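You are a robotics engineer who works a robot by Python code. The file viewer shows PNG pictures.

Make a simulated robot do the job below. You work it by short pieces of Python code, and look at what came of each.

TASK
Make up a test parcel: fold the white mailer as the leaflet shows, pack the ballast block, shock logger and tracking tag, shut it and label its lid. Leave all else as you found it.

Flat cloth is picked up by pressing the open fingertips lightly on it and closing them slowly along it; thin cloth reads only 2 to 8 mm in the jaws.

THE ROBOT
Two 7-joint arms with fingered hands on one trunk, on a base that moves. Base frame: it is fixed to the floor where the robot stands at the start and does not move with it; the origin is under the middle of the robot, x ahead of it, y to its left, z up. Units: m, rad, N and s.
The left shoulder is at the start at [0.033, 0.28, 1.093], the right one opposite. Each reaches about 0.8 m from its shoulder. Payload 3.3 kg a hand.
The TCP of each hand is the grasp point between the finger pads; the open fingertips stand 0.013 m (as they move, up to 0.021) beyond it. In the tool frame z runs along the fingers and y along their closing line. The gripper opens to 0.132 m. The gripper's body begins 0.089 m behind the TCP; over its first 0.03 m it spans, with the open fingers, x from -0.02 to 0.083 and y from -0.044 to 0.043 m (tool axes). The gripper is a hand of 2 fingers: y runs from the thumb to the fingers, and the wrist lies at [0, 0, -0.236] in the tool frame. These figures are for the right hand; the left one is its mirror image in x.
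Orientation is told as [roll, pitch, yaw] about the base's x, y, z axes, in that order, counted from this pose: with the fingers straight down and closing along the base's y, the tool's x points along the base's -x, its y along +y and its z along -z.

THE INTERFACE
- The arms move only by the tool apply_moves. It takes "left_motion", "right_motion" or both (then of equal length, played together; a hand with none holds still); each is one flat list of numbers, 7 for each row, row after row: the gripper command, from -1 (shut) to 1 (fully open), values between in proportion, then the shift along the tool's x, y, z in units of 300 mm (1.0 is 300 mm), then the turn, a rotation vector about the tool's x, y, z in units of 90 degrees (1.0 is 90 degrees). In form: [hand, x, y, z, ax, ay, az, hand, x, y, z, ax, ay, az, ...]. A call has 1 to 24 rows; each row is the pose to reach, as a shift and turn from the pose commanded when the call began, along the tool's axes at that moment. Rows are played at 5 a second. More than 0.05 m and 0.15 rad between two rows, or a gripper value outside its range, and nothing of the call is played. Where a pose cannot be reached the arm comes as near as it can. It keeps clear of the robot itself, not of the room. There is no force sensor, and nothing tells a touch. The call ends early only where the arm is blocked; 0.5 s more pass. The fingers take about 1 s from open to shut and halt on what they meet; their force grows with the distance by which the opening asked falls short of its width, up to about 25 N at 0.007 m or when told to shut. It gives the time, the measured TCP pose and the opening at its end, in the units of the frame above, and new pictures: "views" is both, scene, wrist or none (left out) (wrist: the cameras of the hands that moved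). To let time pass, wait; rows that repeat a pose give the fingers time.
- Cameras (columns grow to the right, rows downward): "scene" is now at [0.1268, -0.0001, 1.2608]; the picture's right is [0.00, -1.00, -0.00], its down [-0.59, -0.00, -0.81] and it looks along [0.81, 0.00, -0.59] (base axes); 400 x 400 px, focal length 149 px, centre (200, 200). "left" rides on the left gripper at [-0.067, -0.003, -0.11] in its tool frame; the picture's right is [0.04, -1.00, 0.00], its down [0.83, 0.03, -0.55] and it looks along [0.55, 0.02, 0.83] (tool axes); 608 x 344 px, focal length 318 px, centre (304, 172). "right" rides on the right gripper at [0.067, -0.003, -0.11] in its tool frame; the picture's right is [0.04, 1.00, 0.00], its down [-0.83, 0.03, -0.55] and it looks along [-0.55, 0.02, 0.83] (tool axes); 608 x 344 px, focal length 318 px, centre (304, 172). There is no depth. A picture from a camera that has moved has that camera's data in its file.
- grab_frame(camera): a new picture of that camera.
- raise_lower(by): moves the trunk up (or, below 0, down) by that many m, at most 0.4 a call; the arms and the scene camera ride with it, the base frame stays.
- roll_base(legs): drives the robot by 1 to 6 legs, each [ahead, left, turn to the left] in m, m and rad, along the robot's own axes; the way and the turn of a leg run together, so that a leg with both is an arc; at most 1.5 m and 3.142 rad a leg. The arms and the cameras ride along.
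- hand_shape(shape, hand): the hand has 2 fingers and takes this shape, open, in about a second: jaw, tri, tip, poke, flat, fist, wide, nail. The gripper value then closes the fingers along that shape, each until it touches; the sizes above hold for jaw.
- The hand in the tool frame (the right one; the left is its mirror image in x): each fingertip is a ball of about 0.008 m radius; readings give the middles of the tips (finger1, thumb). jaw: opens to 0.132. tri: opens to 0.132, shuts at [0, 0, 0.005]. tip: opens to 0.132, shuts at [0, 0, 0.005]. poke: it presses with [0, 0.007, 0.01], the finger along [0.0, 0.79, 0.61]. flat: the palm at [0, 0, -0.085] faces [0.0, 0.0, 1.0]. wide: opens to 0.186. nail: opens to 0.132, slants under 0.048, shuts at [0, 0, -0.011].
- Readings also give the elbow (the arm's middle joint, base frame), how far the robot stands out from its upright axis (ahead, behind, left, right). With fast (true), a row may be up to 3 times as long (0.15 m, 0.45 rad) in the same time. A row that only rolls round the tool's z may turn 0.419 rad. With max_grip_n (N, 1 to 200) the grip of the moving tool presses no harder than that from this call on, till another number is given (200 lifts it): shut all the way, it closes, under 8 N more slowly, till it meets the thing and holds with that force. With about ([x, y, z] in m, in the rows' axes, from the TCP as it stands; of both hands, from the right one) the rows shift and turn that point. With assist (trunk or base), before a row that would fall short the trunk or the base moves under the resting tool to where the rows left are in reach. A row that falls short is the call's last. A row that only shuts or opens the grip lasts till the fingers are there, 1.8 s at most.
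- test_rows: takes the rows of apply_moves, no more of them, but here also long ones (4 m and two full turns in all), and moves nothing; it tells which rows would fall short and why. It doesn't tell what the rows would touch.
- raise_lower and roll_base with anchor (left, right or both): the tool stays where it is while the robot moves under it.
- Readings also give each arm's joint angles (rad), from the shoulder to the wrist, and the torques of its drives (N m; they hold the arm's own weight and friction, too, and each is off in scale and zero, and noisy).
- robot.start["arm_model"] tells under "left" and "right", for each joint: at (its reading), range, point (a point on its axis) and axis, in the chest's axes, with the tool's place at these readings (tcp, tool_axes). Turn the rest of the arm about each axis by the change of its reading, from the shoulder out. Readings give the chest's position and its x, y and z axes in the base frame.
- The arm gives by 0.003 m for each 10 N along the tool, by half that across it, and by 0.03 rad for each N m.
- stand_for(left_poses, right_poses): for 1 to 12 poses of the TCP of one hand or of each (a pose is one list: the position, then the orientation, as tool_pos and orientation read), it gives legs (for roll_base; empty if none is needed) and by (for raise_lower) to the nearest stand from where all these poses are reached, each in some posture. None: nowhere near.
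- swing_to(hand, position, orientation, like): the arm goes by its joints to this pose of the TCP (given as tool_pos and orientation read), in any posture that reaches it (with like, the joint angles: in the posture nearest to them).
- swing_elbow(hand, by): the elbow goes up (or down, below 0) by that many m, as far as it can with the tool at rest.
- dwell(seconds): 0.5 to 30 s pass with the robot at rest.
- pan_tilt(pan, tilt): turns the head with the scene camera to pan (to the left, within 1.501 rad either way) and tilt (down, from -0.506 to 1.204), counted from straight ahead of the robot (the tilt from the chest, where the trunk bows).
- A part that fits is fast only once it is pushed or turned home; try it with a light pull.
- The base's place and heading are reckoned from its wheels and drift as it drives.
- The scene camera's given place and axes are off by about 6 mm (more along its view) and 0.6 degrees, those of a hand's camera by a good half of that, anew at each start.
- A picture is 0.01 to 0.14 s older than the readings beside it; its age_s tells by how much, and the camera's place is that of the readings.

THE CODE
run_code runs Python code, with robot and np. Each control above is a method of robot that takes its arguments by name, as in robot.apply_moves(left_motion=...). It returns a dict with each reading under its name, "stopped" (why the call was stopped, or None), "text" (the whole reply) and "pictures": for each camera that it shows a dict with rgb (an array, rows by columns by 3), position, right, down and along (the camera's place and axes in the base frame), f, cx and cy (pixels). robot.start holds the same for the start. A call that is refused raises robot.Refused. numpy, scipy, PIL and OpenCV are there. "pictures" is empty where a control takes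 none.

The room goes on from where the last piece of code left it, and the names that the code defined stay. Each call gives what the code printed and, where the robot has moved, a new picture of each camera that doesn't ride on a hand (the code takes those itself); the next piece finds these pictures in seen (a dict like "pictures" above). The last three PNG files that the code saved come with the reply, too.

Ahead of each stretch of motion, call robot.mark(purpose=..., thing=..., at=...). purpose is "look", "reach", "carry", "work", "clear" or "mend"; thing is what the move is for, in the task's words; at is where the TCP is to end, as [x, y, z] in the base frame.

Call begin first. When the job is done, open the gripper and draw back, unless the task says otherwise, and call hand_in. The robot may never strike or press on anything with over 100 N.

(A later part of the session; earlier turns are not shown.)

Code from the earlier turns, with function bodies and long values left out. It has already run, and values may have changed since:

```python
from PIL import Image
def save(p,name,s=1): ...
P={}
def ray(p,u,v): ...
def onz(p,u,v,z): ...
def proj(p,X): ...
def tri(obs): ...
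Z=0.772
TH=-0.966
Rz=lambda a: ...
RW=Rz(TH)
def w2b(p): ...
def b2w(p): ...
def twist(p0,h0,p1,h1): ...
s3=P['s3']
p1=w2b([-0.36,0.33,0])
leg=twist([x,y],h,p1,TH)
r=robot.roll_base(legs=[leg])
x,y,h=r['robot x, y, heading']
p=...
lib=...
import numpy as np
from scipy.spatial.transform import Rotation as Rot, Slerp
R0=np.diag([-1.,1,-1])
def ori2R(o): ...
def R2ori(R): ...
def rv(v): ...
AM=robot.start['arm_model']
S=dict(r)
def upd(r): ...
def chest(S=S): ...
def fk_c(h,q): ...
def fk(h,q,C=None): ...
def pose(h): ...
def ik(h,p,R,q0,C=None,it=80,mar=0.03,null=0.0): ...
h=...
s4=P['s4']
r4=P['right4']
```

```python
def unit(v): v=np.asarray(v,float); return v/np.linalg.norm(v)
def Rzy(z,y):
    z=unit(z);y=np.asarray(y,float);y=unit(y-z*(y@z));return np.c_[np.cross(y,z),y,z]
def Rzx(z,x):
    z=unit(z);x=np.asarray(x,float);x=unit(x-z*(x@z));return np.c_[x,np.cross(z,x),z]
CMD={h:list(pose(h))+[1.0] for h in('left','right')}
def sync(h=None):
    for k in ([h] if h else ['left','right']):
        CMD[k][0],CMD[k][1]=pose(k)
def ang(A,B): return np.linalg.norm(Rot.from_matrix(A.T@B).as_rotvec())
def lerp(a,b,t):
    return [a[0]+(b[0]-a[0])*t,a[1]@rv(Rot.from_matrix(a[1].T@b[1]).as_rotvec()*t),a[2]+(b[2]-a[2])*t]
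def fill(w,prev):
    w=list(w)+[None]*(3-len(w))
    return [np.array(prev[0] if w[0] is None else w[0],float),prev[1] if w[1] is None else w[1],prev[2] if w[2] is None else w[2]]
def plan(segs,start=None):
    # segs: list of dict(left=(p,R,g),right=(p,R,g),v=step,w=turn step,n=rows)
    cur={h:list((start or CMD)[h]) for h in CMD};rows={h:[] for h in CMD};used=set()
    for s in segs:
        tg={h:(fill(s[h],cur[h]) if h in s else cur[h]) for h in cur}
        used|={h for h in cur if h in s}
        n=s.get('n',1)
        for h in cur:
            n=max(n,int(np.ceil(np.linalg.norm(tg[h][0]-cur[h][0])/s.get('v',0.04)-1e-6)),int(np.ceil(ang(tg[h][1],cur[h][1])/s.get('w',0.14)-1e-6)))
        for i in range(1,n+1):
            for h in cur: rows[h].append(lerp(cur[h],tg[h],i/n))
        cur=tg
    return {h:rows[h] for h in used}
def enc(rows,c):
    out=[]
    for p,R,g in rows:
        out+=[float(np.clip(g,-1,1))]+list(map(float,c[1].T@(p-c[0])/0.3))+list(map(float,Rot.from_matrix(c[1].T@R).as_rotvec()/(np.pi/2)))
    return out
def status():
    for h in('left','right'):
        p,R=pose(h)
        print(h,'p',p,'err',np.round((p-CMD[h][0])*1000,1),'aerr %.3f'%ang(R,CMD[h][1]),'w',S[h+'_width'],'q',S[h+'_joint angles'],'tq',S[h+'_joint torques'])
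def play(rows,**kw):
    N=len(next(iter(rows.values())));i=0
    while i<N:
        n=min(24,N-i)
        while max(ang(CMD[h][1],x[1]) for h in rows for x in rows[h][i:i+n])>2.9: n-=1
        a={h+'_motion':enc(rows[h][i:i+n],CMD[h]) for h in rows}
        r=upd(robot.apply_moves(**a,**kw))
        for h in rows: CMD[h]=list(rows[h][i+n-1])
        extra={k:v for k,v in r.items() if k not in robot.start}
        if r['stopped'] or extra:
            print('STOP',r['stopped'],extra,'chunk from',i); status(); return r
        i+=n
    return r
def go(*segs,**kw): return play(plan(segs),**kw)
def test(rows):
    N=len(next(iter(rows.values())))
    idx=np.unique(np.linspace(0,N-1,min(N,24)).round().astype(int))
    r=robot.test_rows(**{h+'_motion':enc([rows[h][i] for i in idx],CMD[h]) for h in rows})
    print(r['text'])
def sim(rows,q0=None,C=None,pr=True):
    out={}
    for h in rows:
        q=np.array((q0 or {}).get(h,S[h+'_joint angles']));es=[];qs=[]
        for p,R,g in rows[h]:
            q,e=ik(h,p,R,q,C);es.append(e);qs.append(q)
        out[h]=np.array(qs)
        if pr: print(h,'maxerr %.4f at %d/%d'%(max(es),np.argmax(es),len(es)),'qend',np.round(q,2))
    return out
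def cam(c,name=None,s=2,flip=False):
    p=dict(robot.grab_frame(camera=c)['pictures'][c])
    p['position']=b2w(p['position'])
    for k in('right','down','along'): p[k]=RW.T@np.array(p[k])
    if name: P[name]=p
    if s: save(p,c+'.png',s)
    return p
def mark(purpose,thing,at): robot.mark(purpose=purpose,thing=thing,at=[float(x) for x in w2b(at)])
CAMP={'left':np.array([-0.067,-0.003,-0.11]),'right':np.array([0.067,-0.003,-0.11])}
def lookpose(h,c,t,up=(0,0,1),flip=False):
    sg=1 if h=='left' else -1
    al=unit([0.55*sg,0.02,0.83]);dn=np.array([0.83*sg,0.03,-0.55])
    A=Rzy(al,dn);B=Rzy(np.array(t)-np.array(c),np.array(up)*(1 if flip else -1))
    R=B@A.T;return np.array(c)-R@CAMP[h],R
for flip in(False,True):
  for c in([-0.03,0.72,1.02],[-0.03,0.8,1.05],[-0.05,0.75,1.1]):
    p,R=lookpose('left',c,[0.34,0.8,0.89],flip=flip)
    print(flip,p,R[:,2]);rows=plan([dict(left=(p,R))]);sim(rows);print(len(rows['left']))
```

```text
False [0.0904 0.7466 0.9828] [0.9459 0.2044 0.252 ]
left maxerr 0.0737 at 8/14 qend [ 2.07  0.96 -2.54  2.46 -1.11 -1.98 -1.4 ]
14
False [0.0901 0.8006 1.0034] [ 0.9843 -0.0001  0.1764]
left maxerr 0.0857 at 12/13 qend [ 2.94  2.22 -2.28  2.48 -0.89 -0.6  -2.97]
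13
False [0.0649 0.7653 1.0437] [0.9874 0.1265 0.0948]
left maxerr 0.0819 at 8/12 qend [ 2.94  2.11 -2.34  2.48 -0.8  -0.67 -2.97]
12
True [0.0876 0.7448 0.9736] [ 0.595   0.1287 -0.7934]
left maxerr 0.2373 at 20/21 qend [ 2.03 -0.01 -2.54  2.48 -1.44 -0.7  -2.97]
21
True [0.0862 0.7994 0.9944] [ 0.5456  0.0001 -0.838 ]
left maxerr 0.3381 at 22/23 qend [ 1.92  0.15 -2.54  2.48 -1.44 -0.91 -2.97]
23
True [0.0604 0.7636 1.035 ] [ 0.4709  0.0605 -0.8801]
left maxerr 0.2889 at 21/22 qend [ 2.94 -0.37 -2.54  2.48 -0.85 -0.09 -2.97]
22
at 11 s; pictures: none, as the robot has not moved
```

```python
for c in([-0.03,0.72,1.02],[-0.03,0.8,1.05],[-0.03,0.75,1.0]):
    p,R=lookpose('left',c,[0.34,0.8,0.89],flip=True)
    pm=(p+CMD['left'][0])/2
    Rm=Rzy([0.3,0.05,-0.95],[-1,0.1,0])
    rows=plan([dict(left=(pm,Rm),w=0.149),dict(left=(p,R),w=0.149)]);sim(rows);print(len(rows['left']),p)
    test(rows)
```

```text
left maxerr 0.0001 at 0/24 qend [ 2.44  1.1  -1.97  2.22 -1.44 -0.15  1.31]
24 [0.0876 0.7448 0.9736]
left hand would fall short: row 23, 24 (row 23: joint 3, 7 at its end (1 is at the shoulder); short by 0.007 m and 2.251 rad; another posture of the arm reaches the last pose; with assist the robot looks for a place from which the rows are in reach)
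left fingertips at the last pose, as now bent (base frame): [[0.926, 0.765, 0.973], [1.024, 0.877, 0.969]]
left maxerr 0.0001 at 0/22 qend [ 2.55  1.26 -2.    1.93 -1.44  0.06  0.68]
22 [0.0862 0.7994 0.9944]
left hand would fall short: row 22 (row 22: joint 3, 5, 7 at its end (1 is at the shoulder); short by 0.009 m and 2.845 rad; another posture of the arm reaches the last pose; with assist the robot looks for a place from which the rows are in reach)
left fingertips at the last pose, as now bent (base frame): [[0.958, 0.809, 0.993], [1.078, 0.897, 0.99]]
left maxerr 0.0001 at 0/23 qend [ 2.31  1.27 -1.85  2.21 -1.4  -0.24  1.07]
23 [0.0911 0.7658 0.9589]
left hand would fall short: row 22, 23 (row 22: joint 3, 7 at its end (1 is at the shoulder); short by 0.006 m and 2.374 rad; another posture of the arm reaches the last pose; with assist the robot looks for a place from which the rows are in reach)
left fingertips at the last pose, as now bent (base frame): [[0.941, 0.778, 0.958], [1.048, 0.881, 0.955]]
at 11 s; pictures: scene
```

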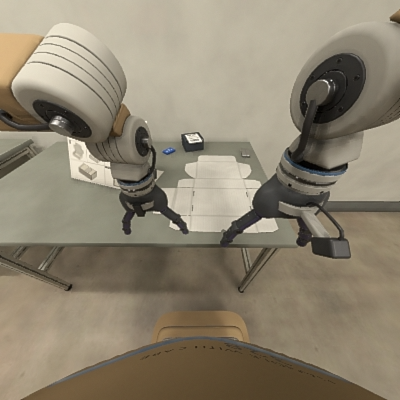

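```python
p,R=lookpose('left',[-0.03,0.75,1.03],[0.34,0.8,0.87],flip=True)
pm=(p+CMD['left'][0])/2
Rm=Rzy([0.3,0.05,-0.95],[-1,0.1,0])
mark('look','leaflet',p)
r=go(dict(left=(pm,Rm),w=0.148),dict(left=(p,R),w=0.148))
status()
p=cam('left','l5',s=0)
Image.fromarray(p['rgb'][::-1,::-1]).resize((1824,1032),Image.LANCZOS).save('left.png')
cam('scene','s5',3);
```

```text
STOP None {"left joints allow a turn about the tool's z of": [3.665, -2.269]} chunk from 0
left p [0.0716 0.7302 0.9696] err [-1.   1.3  1.6] aerr 0.001 w 0.1321 q [2.613, 1.089, -2.145, 2.175, -1.335, 0.059, 0.759] tq [8.11, -5.0, 5.79, -1.22, 0.14, -0.33, -0.01]
right p [-0.0974  0.2199  0.9877] err [ 0.8  3.7 -0.3] aerr 0.000 w 0.1321 q [2.311, 0.29, -1.403, 2.166, -1.459, 0.731, 1.977] tq [7.08, -0.4, 3.28, -3.68, 0.05, -0.03, 0.04]
left p [0.0716 0.7302 0.9696] err [-1.   1.3  1.6] aerr 0.001 w 0.1321 q [2.613, 1.089, -2.145, 2.175, -1.335, 0.059, 0.759] tq [8.11, -5.0, 5.79, -1.22, 0.14, -0.33, -0.01]
right p [-0.0974  0.2199  0.9877] err [ 0.8  3.7 -0.3] aerr 0.000 w 0.1321 q [2.311, 0.29, -1.403, 2.166, -1.459, 0.731, 1.977] tq [7.08, -0.4, 3.28, -3.68, 0.05, -0.03, 0.04]
at 16 s; pictures: scene, left.png, scene.png
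```

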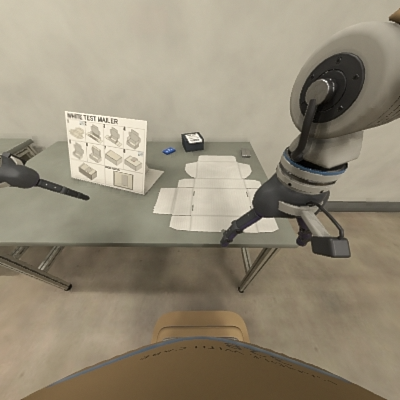

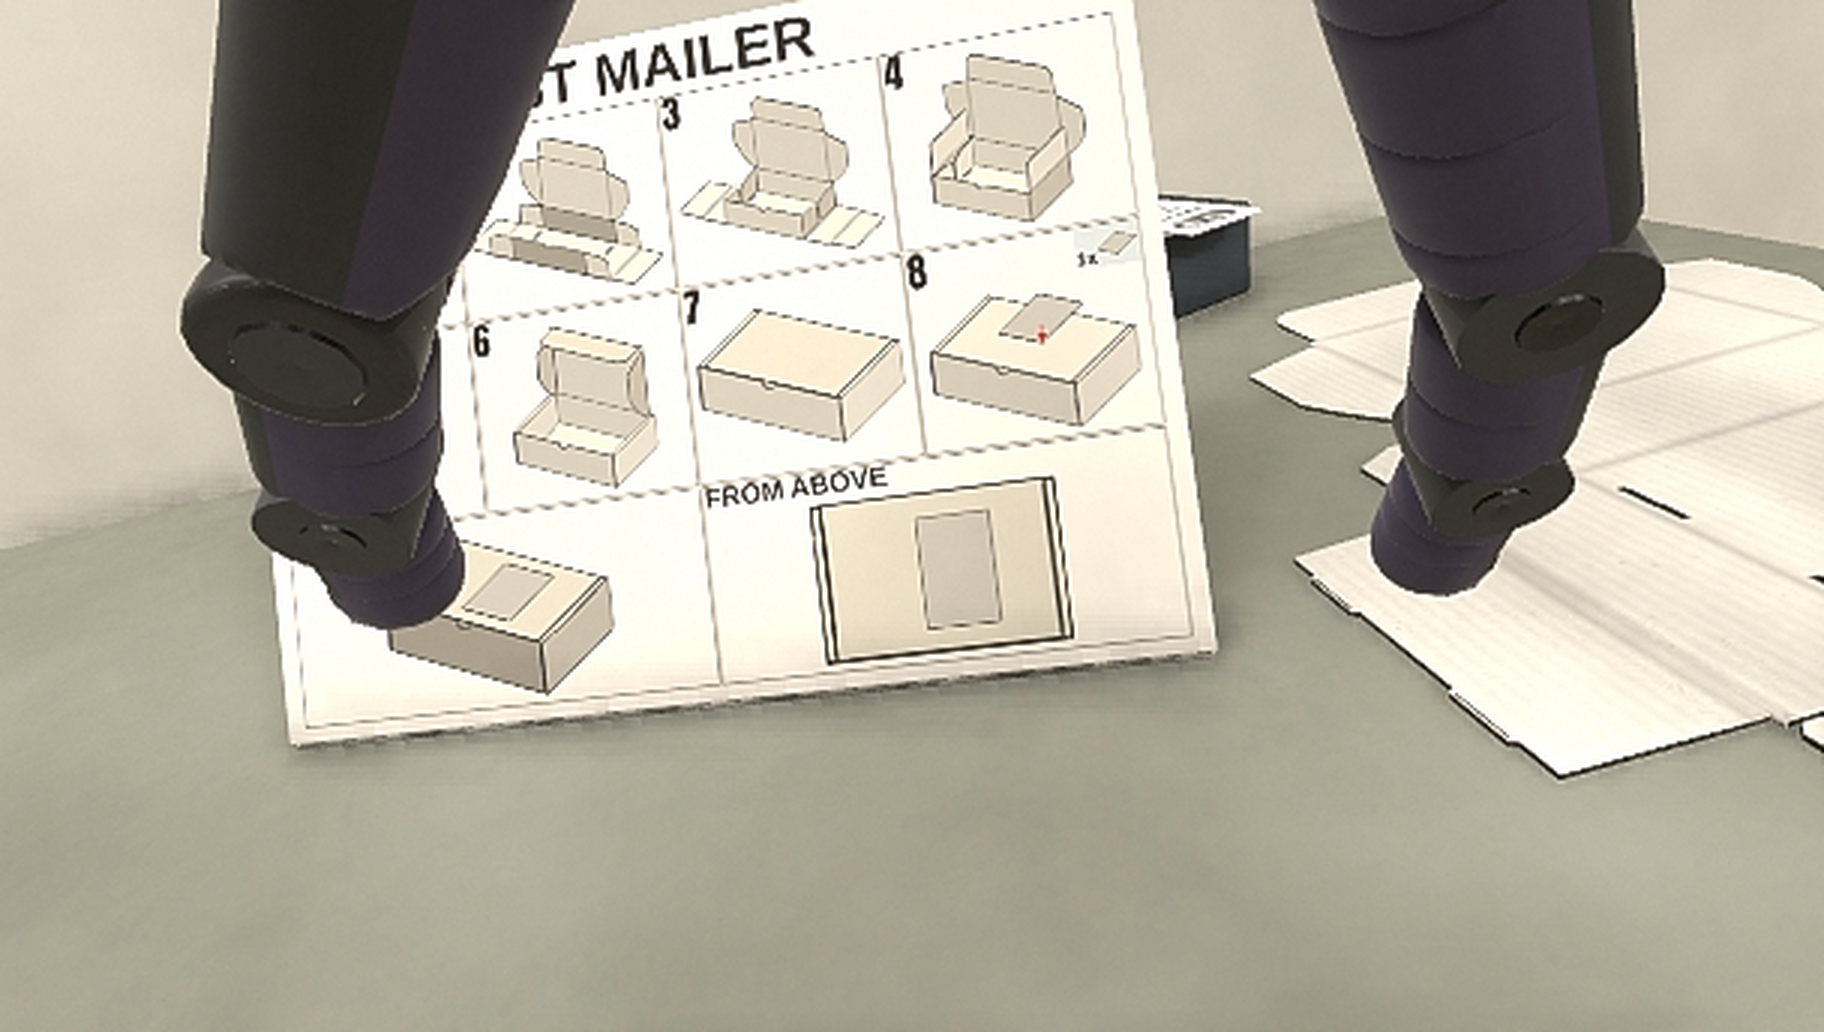

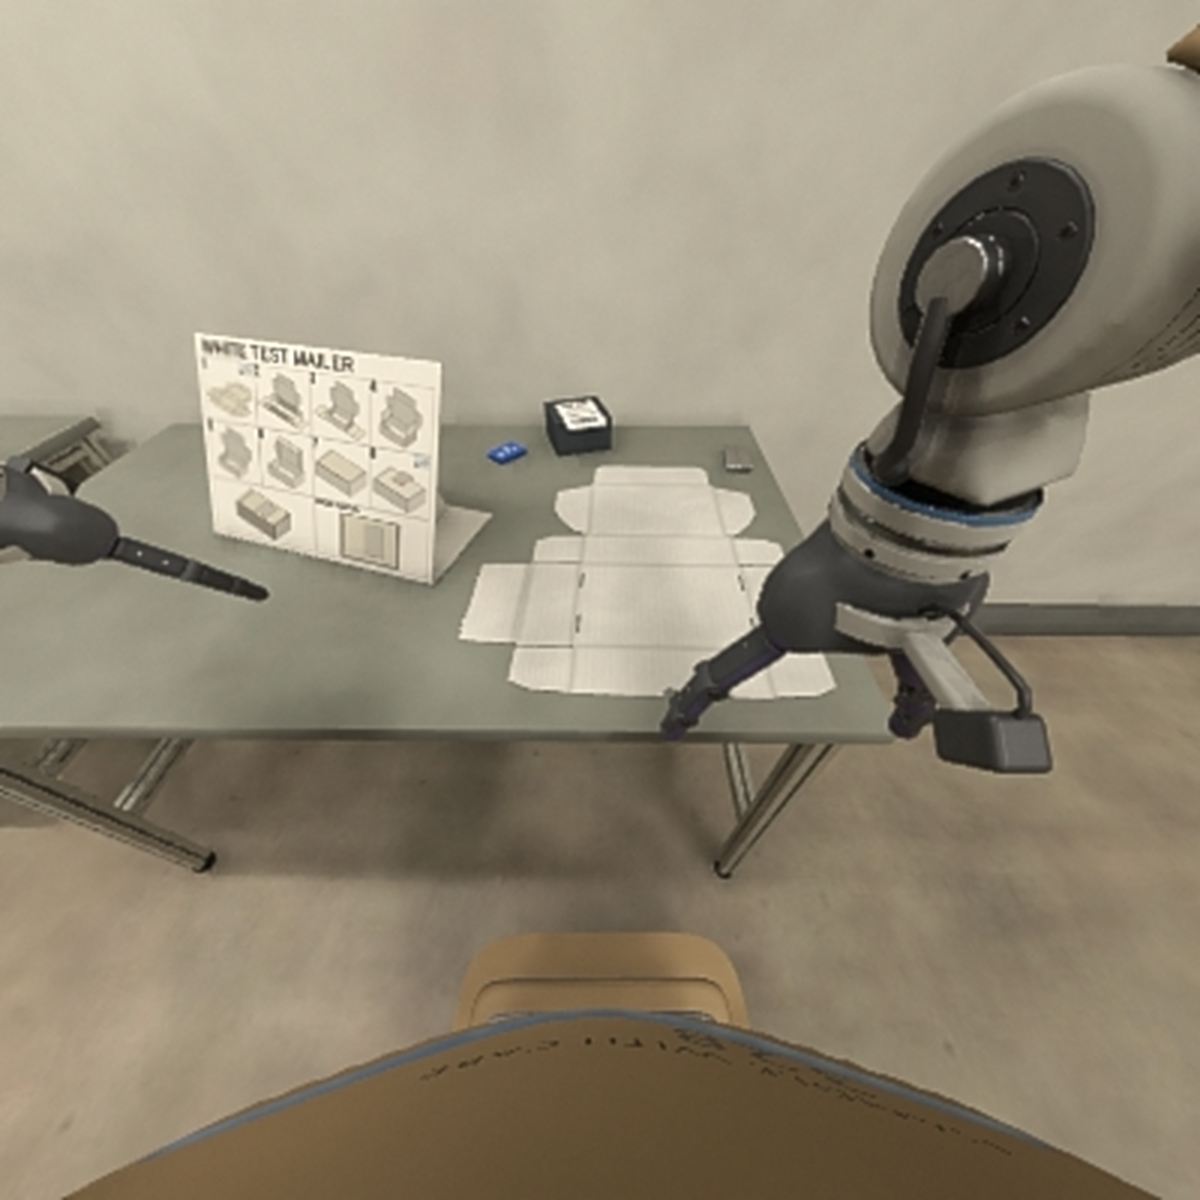

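```python
import cv2
def play(rows,**kw):
    N=len(next(iter(rows.values())));i=0
    while i<N:
        n=min(24,N-i)
        while max(ang(CMD[h][1],x[1]) for h in rows for x in rows[h][i:i+n])>2.9: n-=1
        a={h+'_motion':enc(rows[h][i:i+n],CMD[h]) for h in rows}
        r=upd(robot.apply_moves(**a,**kw))
        for h in rows: CMD[h]=list(rows[h][i+n-1])
        extra={k:v for k,v in r.items() if k not in robot.start and 'allow a turn' not in k}
        if extra: print('EXTRA',extra)
        if r['stopped'] or any('short' in k for k in extra):
            print('STOP',r['stopped'],'chunk from',i); status(); r['bad']=True; return r
        i+=n
    return r
l5=P['l5'];im=l5['rgb'][::-1,::-1].copy()
src=np.float32([[292,746],[1217,653],[1160,200],[262,0]])/3
# homography from inner grid points
src=np.float32([[307,727],[1193,636],[1114,12],[659,98]])/3
dst=np.float32([[50,1050],[1450,1050],[1450,130],[750,130]])
H=cv2.getPerspectiveTransform(src,dst)
Image.fromarray(cv2.warpPerspective(im,H,(1500,1100),flags=cv2.INTER_CUBIC)).save('leaf.png')
def top(p,x0,x1,y0,y1,z,res=0.0005,name=None,grid=0.05):
    xs=np.arange(x1,x0,-res);ys=np.arange(y1,y0,-res)
    G=np.stack([np.repeat(xs[:,None],len(ys),1),np.repeat(ys[None],len(xs),0),np.full((len(xs),len(ys)),z)],-1)
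    uv=proj(p,G).astype(np.float32)-0.5
    out=cv2.remap(p['rgb'],uv[...,0],uv[...,1],cv2.INTER_CUBIC)
    if grid:
        for x in np.arange(np.ceil(x0/grid)*grid,x1,grid):
            i=int(round((x1-x)/res));cv2.line(out,(0,i),(12,i),(255,0,0),1);cv2.putText(out,'%.2f'%x,(14,i+4),0,0.4,(255,0,0),1)
            for y in np.arange(np.ceil(y0/grid)*grid,y1,grid):
                cv2.drawMarker(out,(int(round((y1-y)/res)),i),(255,0,0),cv2.MARKER_CROSS,5,1)
        for y in np.arange(np.ceil(y0/grid)*grid,y1,grid):
            j=int(round((y1-y)/res));cv2.line(out,(j,0),(j,12),(255,0,0),1);cv2.putText(out,'%.2f'%y,(j-14,26),0,0.4,(255,0,0),1)
    if name: Image.fromarray(out).save(name)
    return out
def toW(p):
    p=dict(p);p['position']=b2w(p['position'])
    for k in('right','down','along'): p[k]=RW.T@np.array(p[k])
    return p
r4w=toW(P['right4'])
top(r4w,-0.02,0.45,-0.05,0.55,0.774,name='top_r.png')
top(P['s5'],-0.02,0.8,-0.05,0.7,0.774,res=0.0007,name='top_s.png');
```

```text
at 16 s; pictures: leaf.png, top_r.png, top_s.png
```

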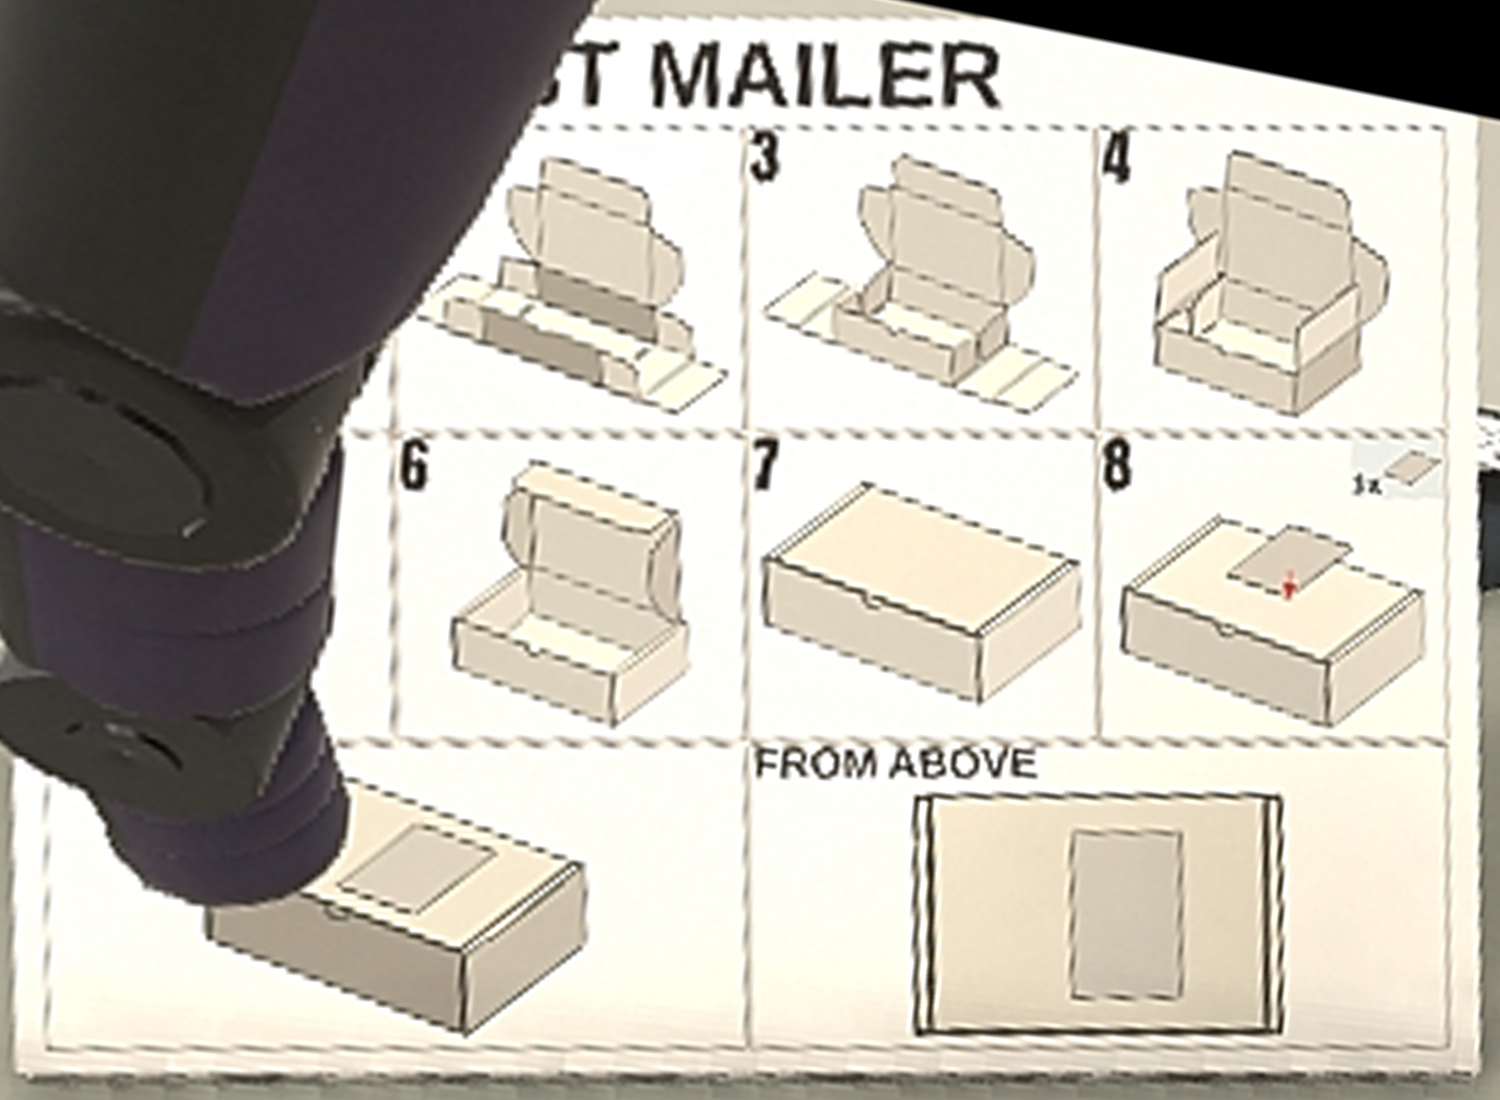

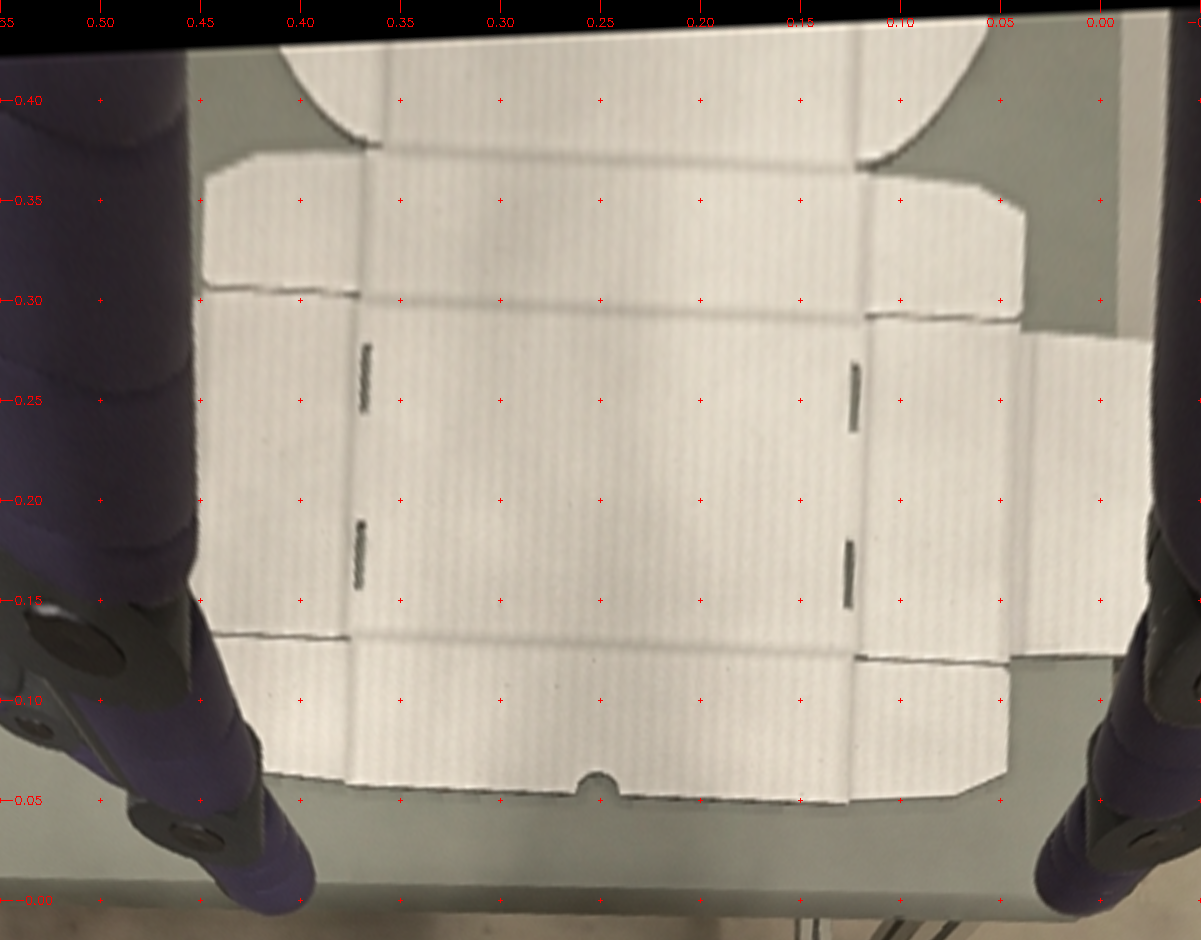

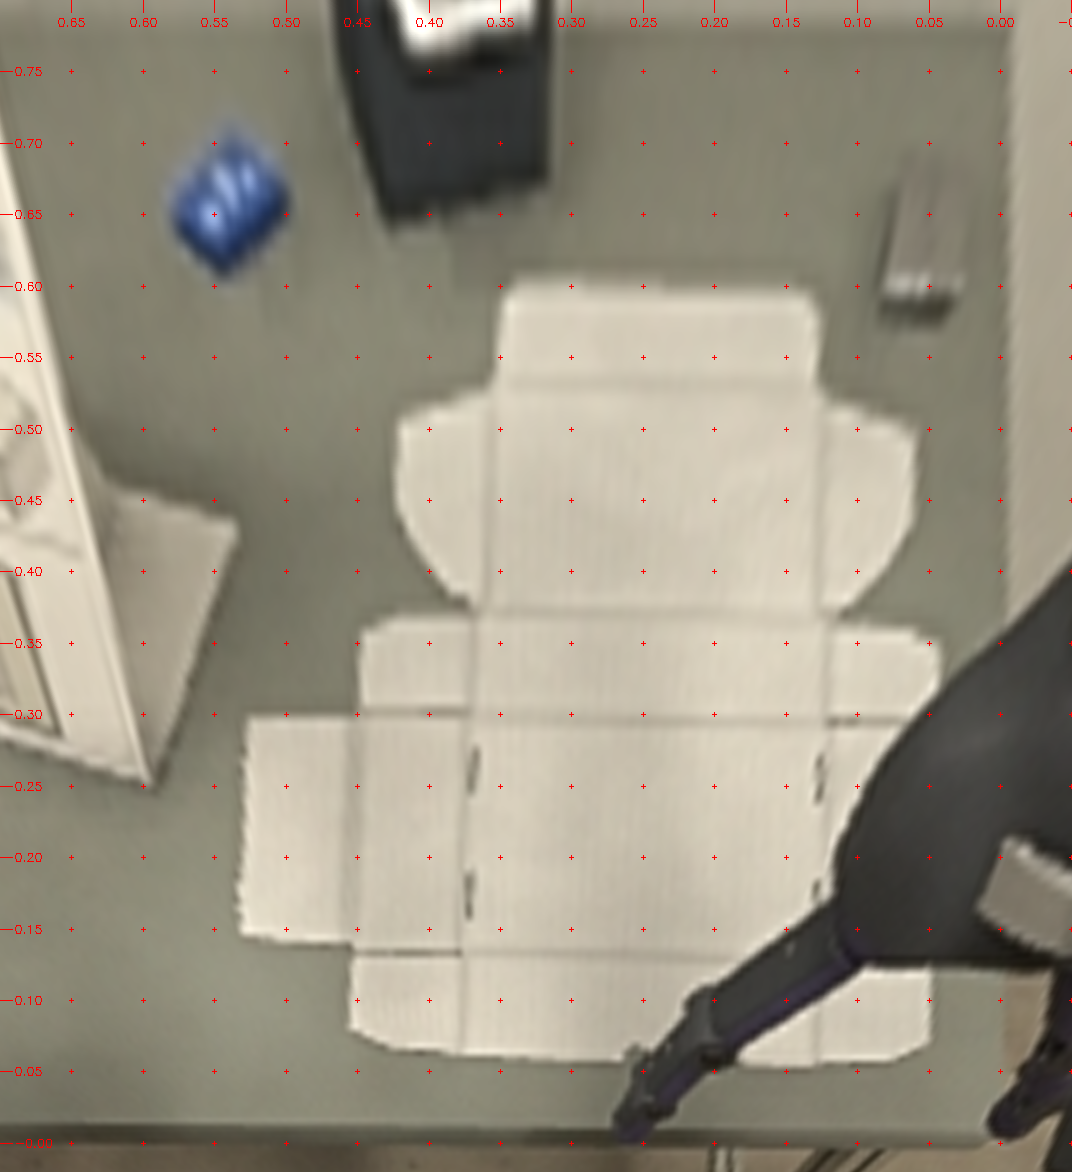

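```python
def bpose(p,R): return [float(x) for x in w2b(p)]+[float(x) for x in R2ori(RW@R)]
s3w=toW(P['s3']);sw=toW(P['scene']);s5=P['s5']
print('red',tri([(s3w,48/3,433/3),(sw,450/3,472/3)]))
print('blue',tri([(s3w,204/3,438/3),(sw,490/3,518/3),(s5,506/3,452/3)]))
print('label',tri([(sw,534/3,512/3),(s5,579/3,413/3)]))
print('ballast',tri([(sw,598/3,625/3),(s5,737/3,456/3)]))
for nm,p in dict(red=[0.63,0.87,0.785],blue=[0.65,0.54,0.78],ball=[0.62,0.055,0.785]).items():
    for tilt in(0,0.6,1.0):
        R=Rzy([np.sin(tilt),0,-np.cos(tilt)],[0,1,0])
        for h in('left','right'):
            try:
                q=robot.stand_for(**{h+'_poses':[bpose(p,R)]})
                print(nm,tilt,h,q['text'].replace('\n',' | ')[:200])
            except Exception as e: print(nm,tilt,h,e)
```

```text
red (array([0.6441, 0.87  , 0.7933]), [array([-0.3, -0.2]), array([0. , 0.2])])
blue (array([0.6246, 0.5318, 0.7886]), [array([-1.4, -0.5]), array([0.5, 0.1]), array([0.6, 0.6])])
label (array([0.6661, 0.3831, 0.8534]), [array([ 0. , -0.4]), array([0.1, 0.4])])
ballast (array([0.6094, 0.0601, 0.7894]), [array([ 0.1, -0.6]), array([0.2, 0.5])])
red 0 left legs: [[0.225, 0.375, 0.0], [0.0, 0.0, -1.047]] | by: -0.1
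red 0 right legs: [[0.225, 0.45, 0.0], [0.0, 0.0, 1.571]] | by: -0.1
red 0.6 left legs: [[0.225, 0.225, 0.0], [0.0, 0.0, -0.524]] | by: -0.1
red 0.6 right legs: [[0.225, 0.375, 0.0], [0.0, 0.0, 1.047]] | by: -0.1
red 1.0 left legs: [[0.225, 0.225, 0.0], [0.0, 0.0, -0.262]] | by: -0.1
red 1.0 right legs: [[0.225, 0.525, 0.0], [0.0, 0.0, 0.524]] | by: -0.1
blue 0 left legs: [[0.225, 0.075, 0.0], [0.0, 0.0, -1.047]] | by: -0.1
blue 0 right legs: [[0.225, 0.15, 0.0], [0.0, 0.0, 1.571]] | by: -0.1
blue 0.6 left legs: [[0.225, 0.0, 0.0], [0.0, 0.0, -1.047]] | by: 0.0
blue 0.6 right legs: [[0.225, 0.15, 0.0], [0.0, 0.0, 1.047]] | by: 0.0
blue 1.0 left legs: [[0.225, 0.0, 0.0], [0.0, 0.0, -0.524]] | by: 0.0
blue 1.0 right legs: [[0.225, 0.225, 0.0], [0.0, 0.0, 0.524]] | by: -0.1
ball 0 left legs: [[0.6, -0.6, 0.0]] | by: 0.0
ball 0 right legs: [[0.6, -0.6, 0.0], [0.0, 0.0, 1.047]] | by: 0.0
ball 0.6 left legs: [[0.45, -0.675, 0.0]] | by: 0.0
ball 0.6 right legs: [[0.225, 0.0, 0.0], [0.0, 0.0, 0.524]] | by: -0.1
ball 1.0 left legs: [[0.075, -0.225, 0.0], [0.0, 0.0, -1.047]] | by: -0.2
ball 1.0 right legs: [[0.225, 0.0, 0.0], [0.0, 0.0, 0.262]] | by: -0.1
at 16 s; pictures: scene
```

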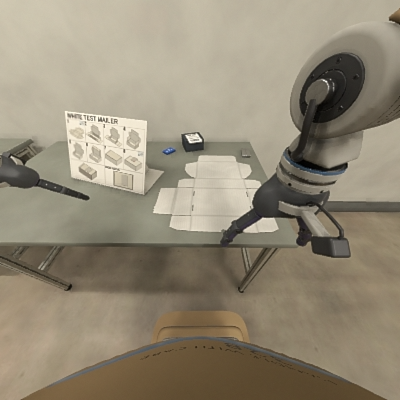

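```python
def hit2(p1,a,p2,b):
    o1,d1=ray(p1,*a);o2,d2=ray(p2,*b)
    A=np.array([[d1[0],-d2[0]],[d1[2],-d2[2]]]);t=np.linalg.solve(A,(o2-o1)[[0,2]]);return o1+d1*t[0]
q=hit2(P['scene'],(200,1082/3),P['left'],(350,30));print('base top front',q)
print('corners',onz(P['left'],506/2,130/2,q[2]),onz(P['left'],893/2,130/2,q[2]),'low front',onz(P['left'],345,17,0.05),onz(P['left'],345,20,0.12))
Rc0,pc0=chest()
def Cst(X,Y,dz=0,yaw=0):
    return Rz(yaw)@rv([0,0.067,0]),np.array([X,Y,1.0932+dz])+Rz(yaw)@np.array([0.0188,0,0])
rng=np.random.default_rng(0)
def margin(h,q):
    rg=np.array(AM[h]['range']);return np.minimum(q-rg[:,0],rg[:,1]-q)[:6].min()
def best(h,p,R,C,n=10):
    rg=np.array(AM[h]['range']);b=(-1,None)
    for i in range(n):
        q0=np.array(S[h+'_joint angles'])+rng.normal(size=7)*(0.7 if i else 0)
        q0=np.clip(q0,rg[:,0]+.1,rg[:,1]-.1)
        for d in(0,np.pi):
            q,e=ik(h,p,R@Rz(d),q0,C,it=40)
            if e<1e-3:
                if margin(h,q)>b[0]: b=(margin(h,q),q)
                break
    return b
c=np.array([0.07,0.095,0.772])
K=[('left','press0',[0.11,0.15,0.01],[0.35,-0.45,-0.82],[1,0,0]),
('left','hold',[0,0.03,0.01],[0.35,-0.45,-0.82],[1,0,0]),
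('right','back0',[0.144,-0.115,-0.02],[0.3,0.95,0.0],[1,0,0]),
('right','back1',[0.06,-0.10,0.06],[0.1,0.95,-0.3],[0,0,1]),
('right','front0',[-0.14,-0.11,-0.02],[0.3,0.9,-0.1],[1,0,0]),
('right','ears',[0,-0.17,0.04],[0,0.7,-0.7],[1,0,0]),
('left','ears',[0,0.17,0.04],[0,-0.7,-0.7],[1,0,0]),
('right','roll0',[0,-0.2,0.13],[0,0.4,-0.9],[0,1,0]),
('right','roll1',[0,-0.128,0.03],[0,0,-1],[0,1,0]),
('left','side0',[-0.075,0.26,-0.015],[0.8,-0.5,-0.2],[0,1,0]),
('left','roll1',[0,0.128,0.03],[0,0,-1],[0,1,0])]
for X,Y,dz in[(-0.28,0.11,0),(-0.28,0.11,-0.08),(-0.33,0.11,0),(-0.28,0.11,0.06)]:
    C=Cst(X,Y,dz);print(X,Y,dz,[(k[0][0]+k[1],round(float(best(k[0],c+k[2],Rzy(k[3],k[4]),C,8)[0]),2)) for k in K])
```

```text
base top front [0.252  0.     0.1966]
corners [0.1787 0.2493 0.1966] [ 0.1588 -0.2464  0.1966] low front [0.2606 0.0008 0.05  ] [0.2633 0.0083 0.12  ]
-0.28 0.11 0 [('lpress0', 0.6), ('lhold', 0.34), ('rback0', 0.92), ('rback1', 0.79), ('rfront0', 0.49), ('rears', 0.51), ('lears', 0.49), ('rroll0', 0.4), ('rroll1', 0.43), ('lside0', 0.12), ('lroll1', 0.45)]
-0.28 0.11 -0.08 [('lpress0', 0.52), ('lhold', 0.24), ('rback0', 1.17), ('rback1', 0.64), ('rfront0', 0.15), ('rears', 0.43), ('lears', 0.4), ('rroll0', 0.4), ('rroll1', 0.44), ('lside0', -1.0), ('lroll1', 0.49)]
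-0.33 0.11 0 [('lpress0', 0.73), ('lhold', 0.37), ('rback0', 0.37), ('rback1', 1.03), ('rfront0', 0.55), ('rears', 0.6), ('lears', 0.7), ('rroll0', 0.47), ('rroll1', 0.43), ('lside0', 0.23), ('lroll1', 0.4)]
-0.28 0.11 0.06 [('lpress0', 0.72), ('lhold', 0.47), ('rback0', 0.18), ('rback1', 0.94), ('rfront0', 0.75), ('rears', 0.63), ('lears', 0.6), ('rroll0', 0.4), ('rroll1', 0.42), ('lside0', 0.34), ('lroll1', 0.42)]
at 16 s; pictures: none, as the robot has not moved
```

```python
def drive(X,Y,yaw=0,**kw):
    x,y,h=S['robot x, y, heading']
    r=upd(robot.roll_base(legs=[twist([x,y],h,w2b([X,Y,0]),TH+yaw)],**kw))
    x,y,h=S['robot x, y, heading'];print('base',b2w([x,y,0]),h-TH,r['stopped'],{k:v for k,v in r.items() if k not in robot.start})
    sync();return r
mark('reach','white mailer (stand at the table corner)',[0.125,0.50,0.97])
drive(-0.30,0.11)
status()
s6=cam('scene','s6',3);r6=cam('right','r6',2);l6=cam('left','l6',2)
```

```text
base [-0.2995  0.115   0.    ] -0.0020000000000000018 None {}
left p [0.1275 0.5042 0.9701] err [0. 0. 0.] aerr 0.000 w 0.1321 q [2.615, 1.093, -2.147, 2.176, -1.337, 0.059, 0.757] tq [7.3, -6.14, 5.84, -1.59, 0.31, -0.4, -0.01]
right p [-0.0426 -0.0073  0.988 ] err [0. 0. 0.] aerr 0.000 w 0.1321 q [2.311, 0.288, -1.401, 2.168, -1.459, 0.731, 1.979] tq [6.75, 0.38, 3.04, -4.19, -0.04, -0.1, 0.02]
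at 18 s; pictures: scene, scene.png, right.png, left.png
```

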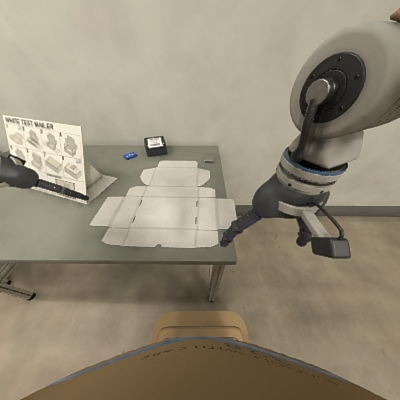

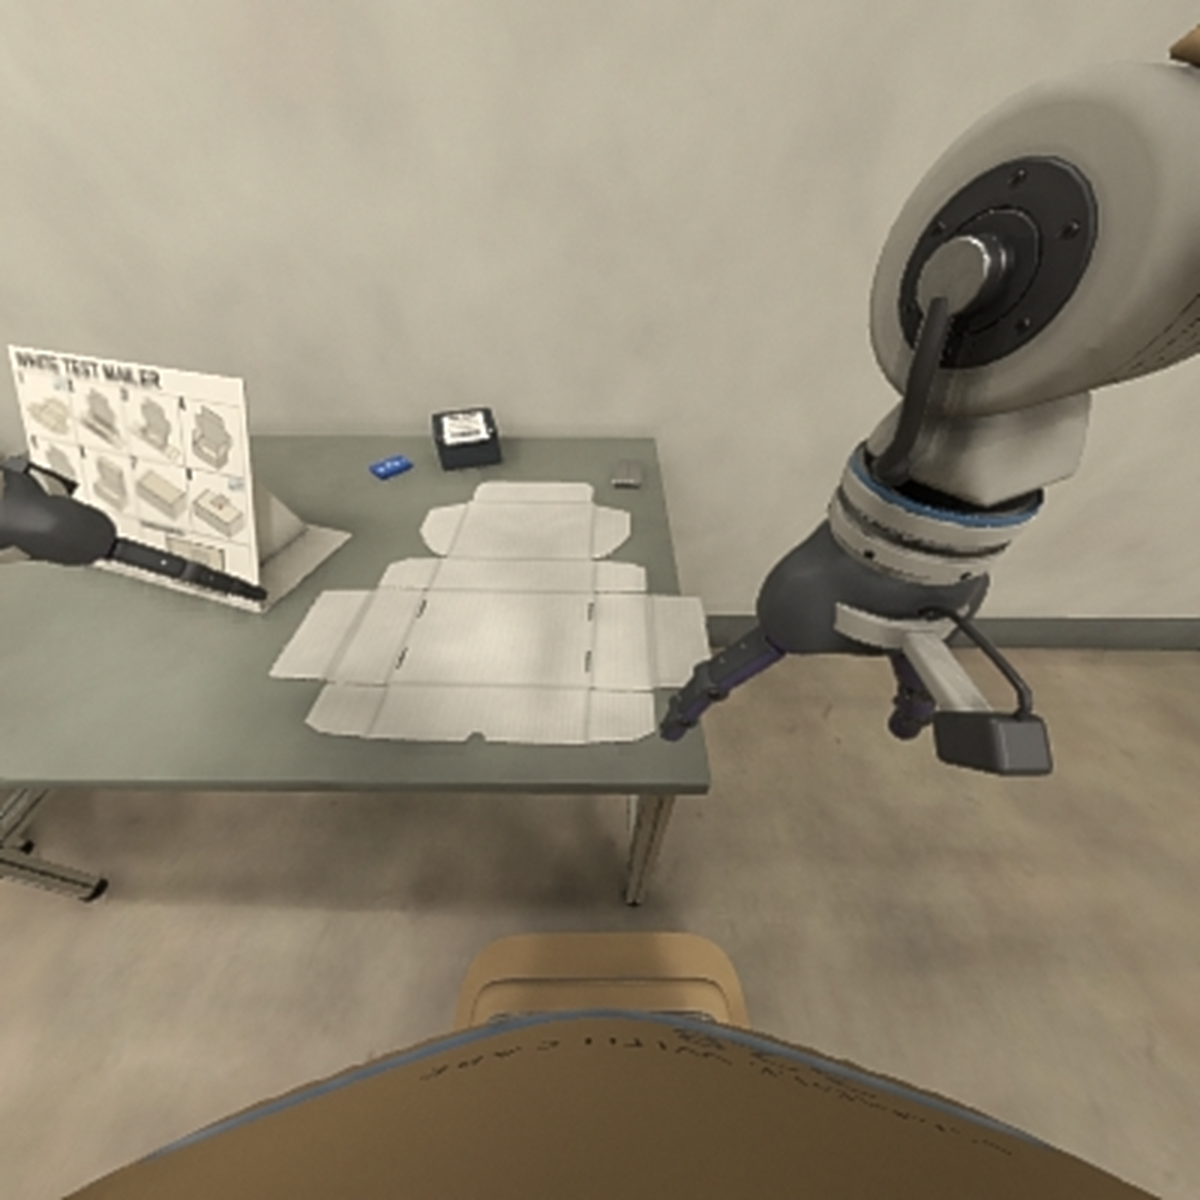

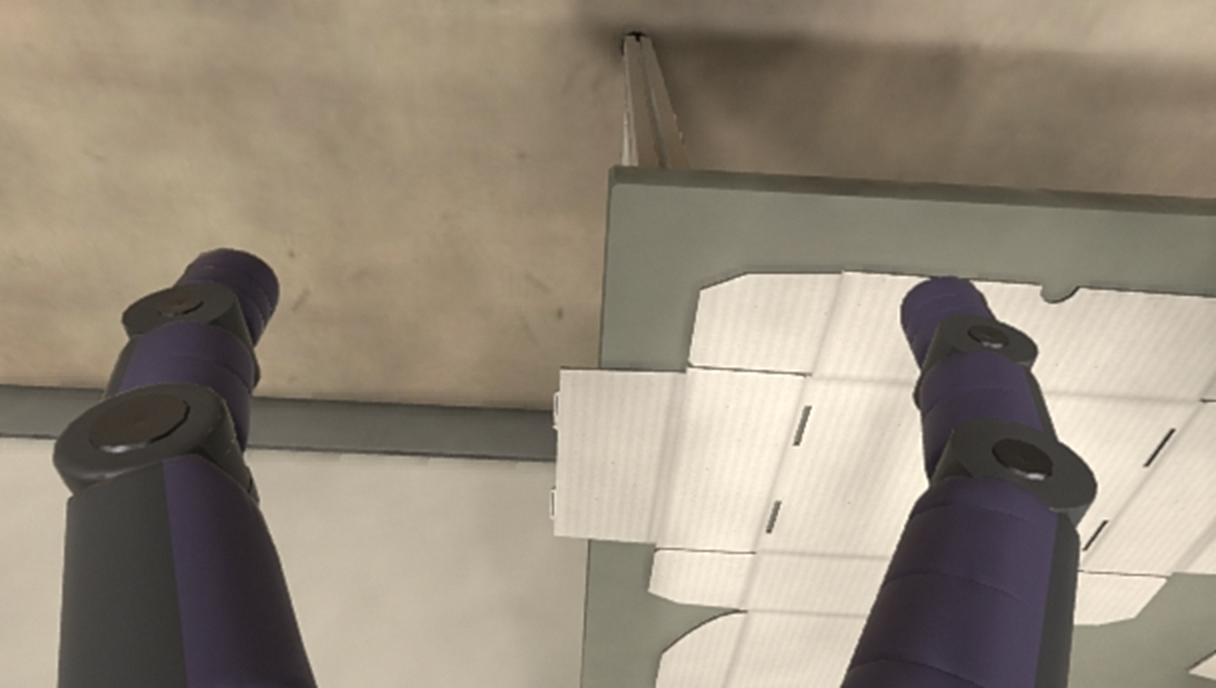

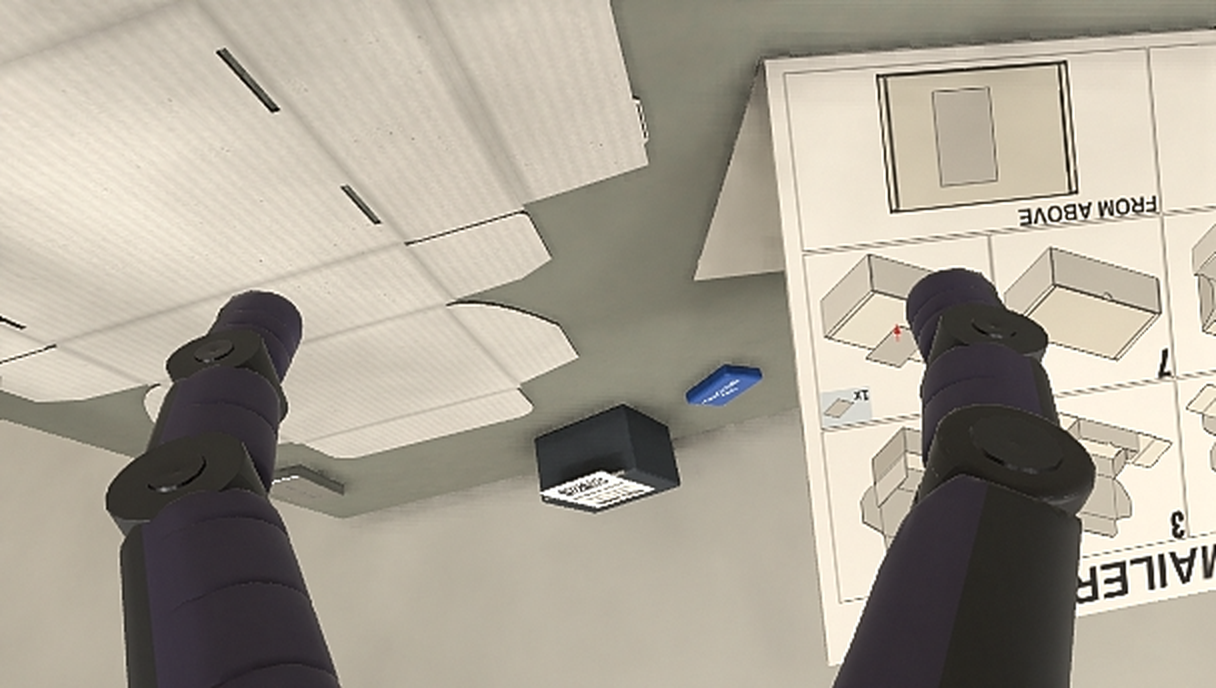

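```python
pts={'slotLF':[(r6,1159,447),(l6,248,80),(s6,401*2/3,657*2/3)],
'slotLB':[(r6,1096,535),(l6,361,204),(s6,422*2/3,608*2/3)],
'slotRF':[(r6,802,425),(s6,589*2/3,661*2/3)],
'slotRB':[(r6,774,517),(s6,591*2/3,612*2/3)],
'earLBtip':[(r6,1166,576),(l6,527,210)]}
for k,v in pts.items():
    print(k,tri([(p,u/2,w/2) for p,u,w in v]))
print(tri([(r6,802/2,425/2),(r4w,463/2,476/2)]),tri([(r6,1159/2,447/2),(r4w,805/2,496/2)]))
top(r6,-0.02,0.48,-0.07,0.5,0.774,name='top_r.png')
top(l6,0.1,0.75,0.0,0.62,0.774,name='top_l.png');
```

```text
slotLF (array([0.1657, 0.368 , 0.7829]), [array([0.4, 1. ]), array([-0.7, -2.3]), array([ 0.2, -0.1])])
slotLB (array([0.2509, 0.3647, 0.7839]), [array([0.2, 0.3]), array([-0.4, -1.2]), array([ 0.1, -0.2])])
slotRF (array([0.161, 0.129, 0.778]), [array([-0.3,  0.9]), array([-0.1,  0.3])])
slotRB (array([0.2484, 0.1271, 0.7774]), [array([ 0. , -0.1]), array([ 0., -0.])])
earLBtip (array([0.2976, 0.4426, 0.7829]), [array([0. , 0.7]), array([-0.2, -0.9])])
(array([0.1559, 0.1273, 0.7808]), [array([-0.2, -0.7]), array([0.1, 0.7])]) (array([0.1635, 0.3662, 0.7826]), [array([-0.3, -0.5]), array([0.1, 0.5])])
at 18 s; pictures: top_r.png, top_l.png
```

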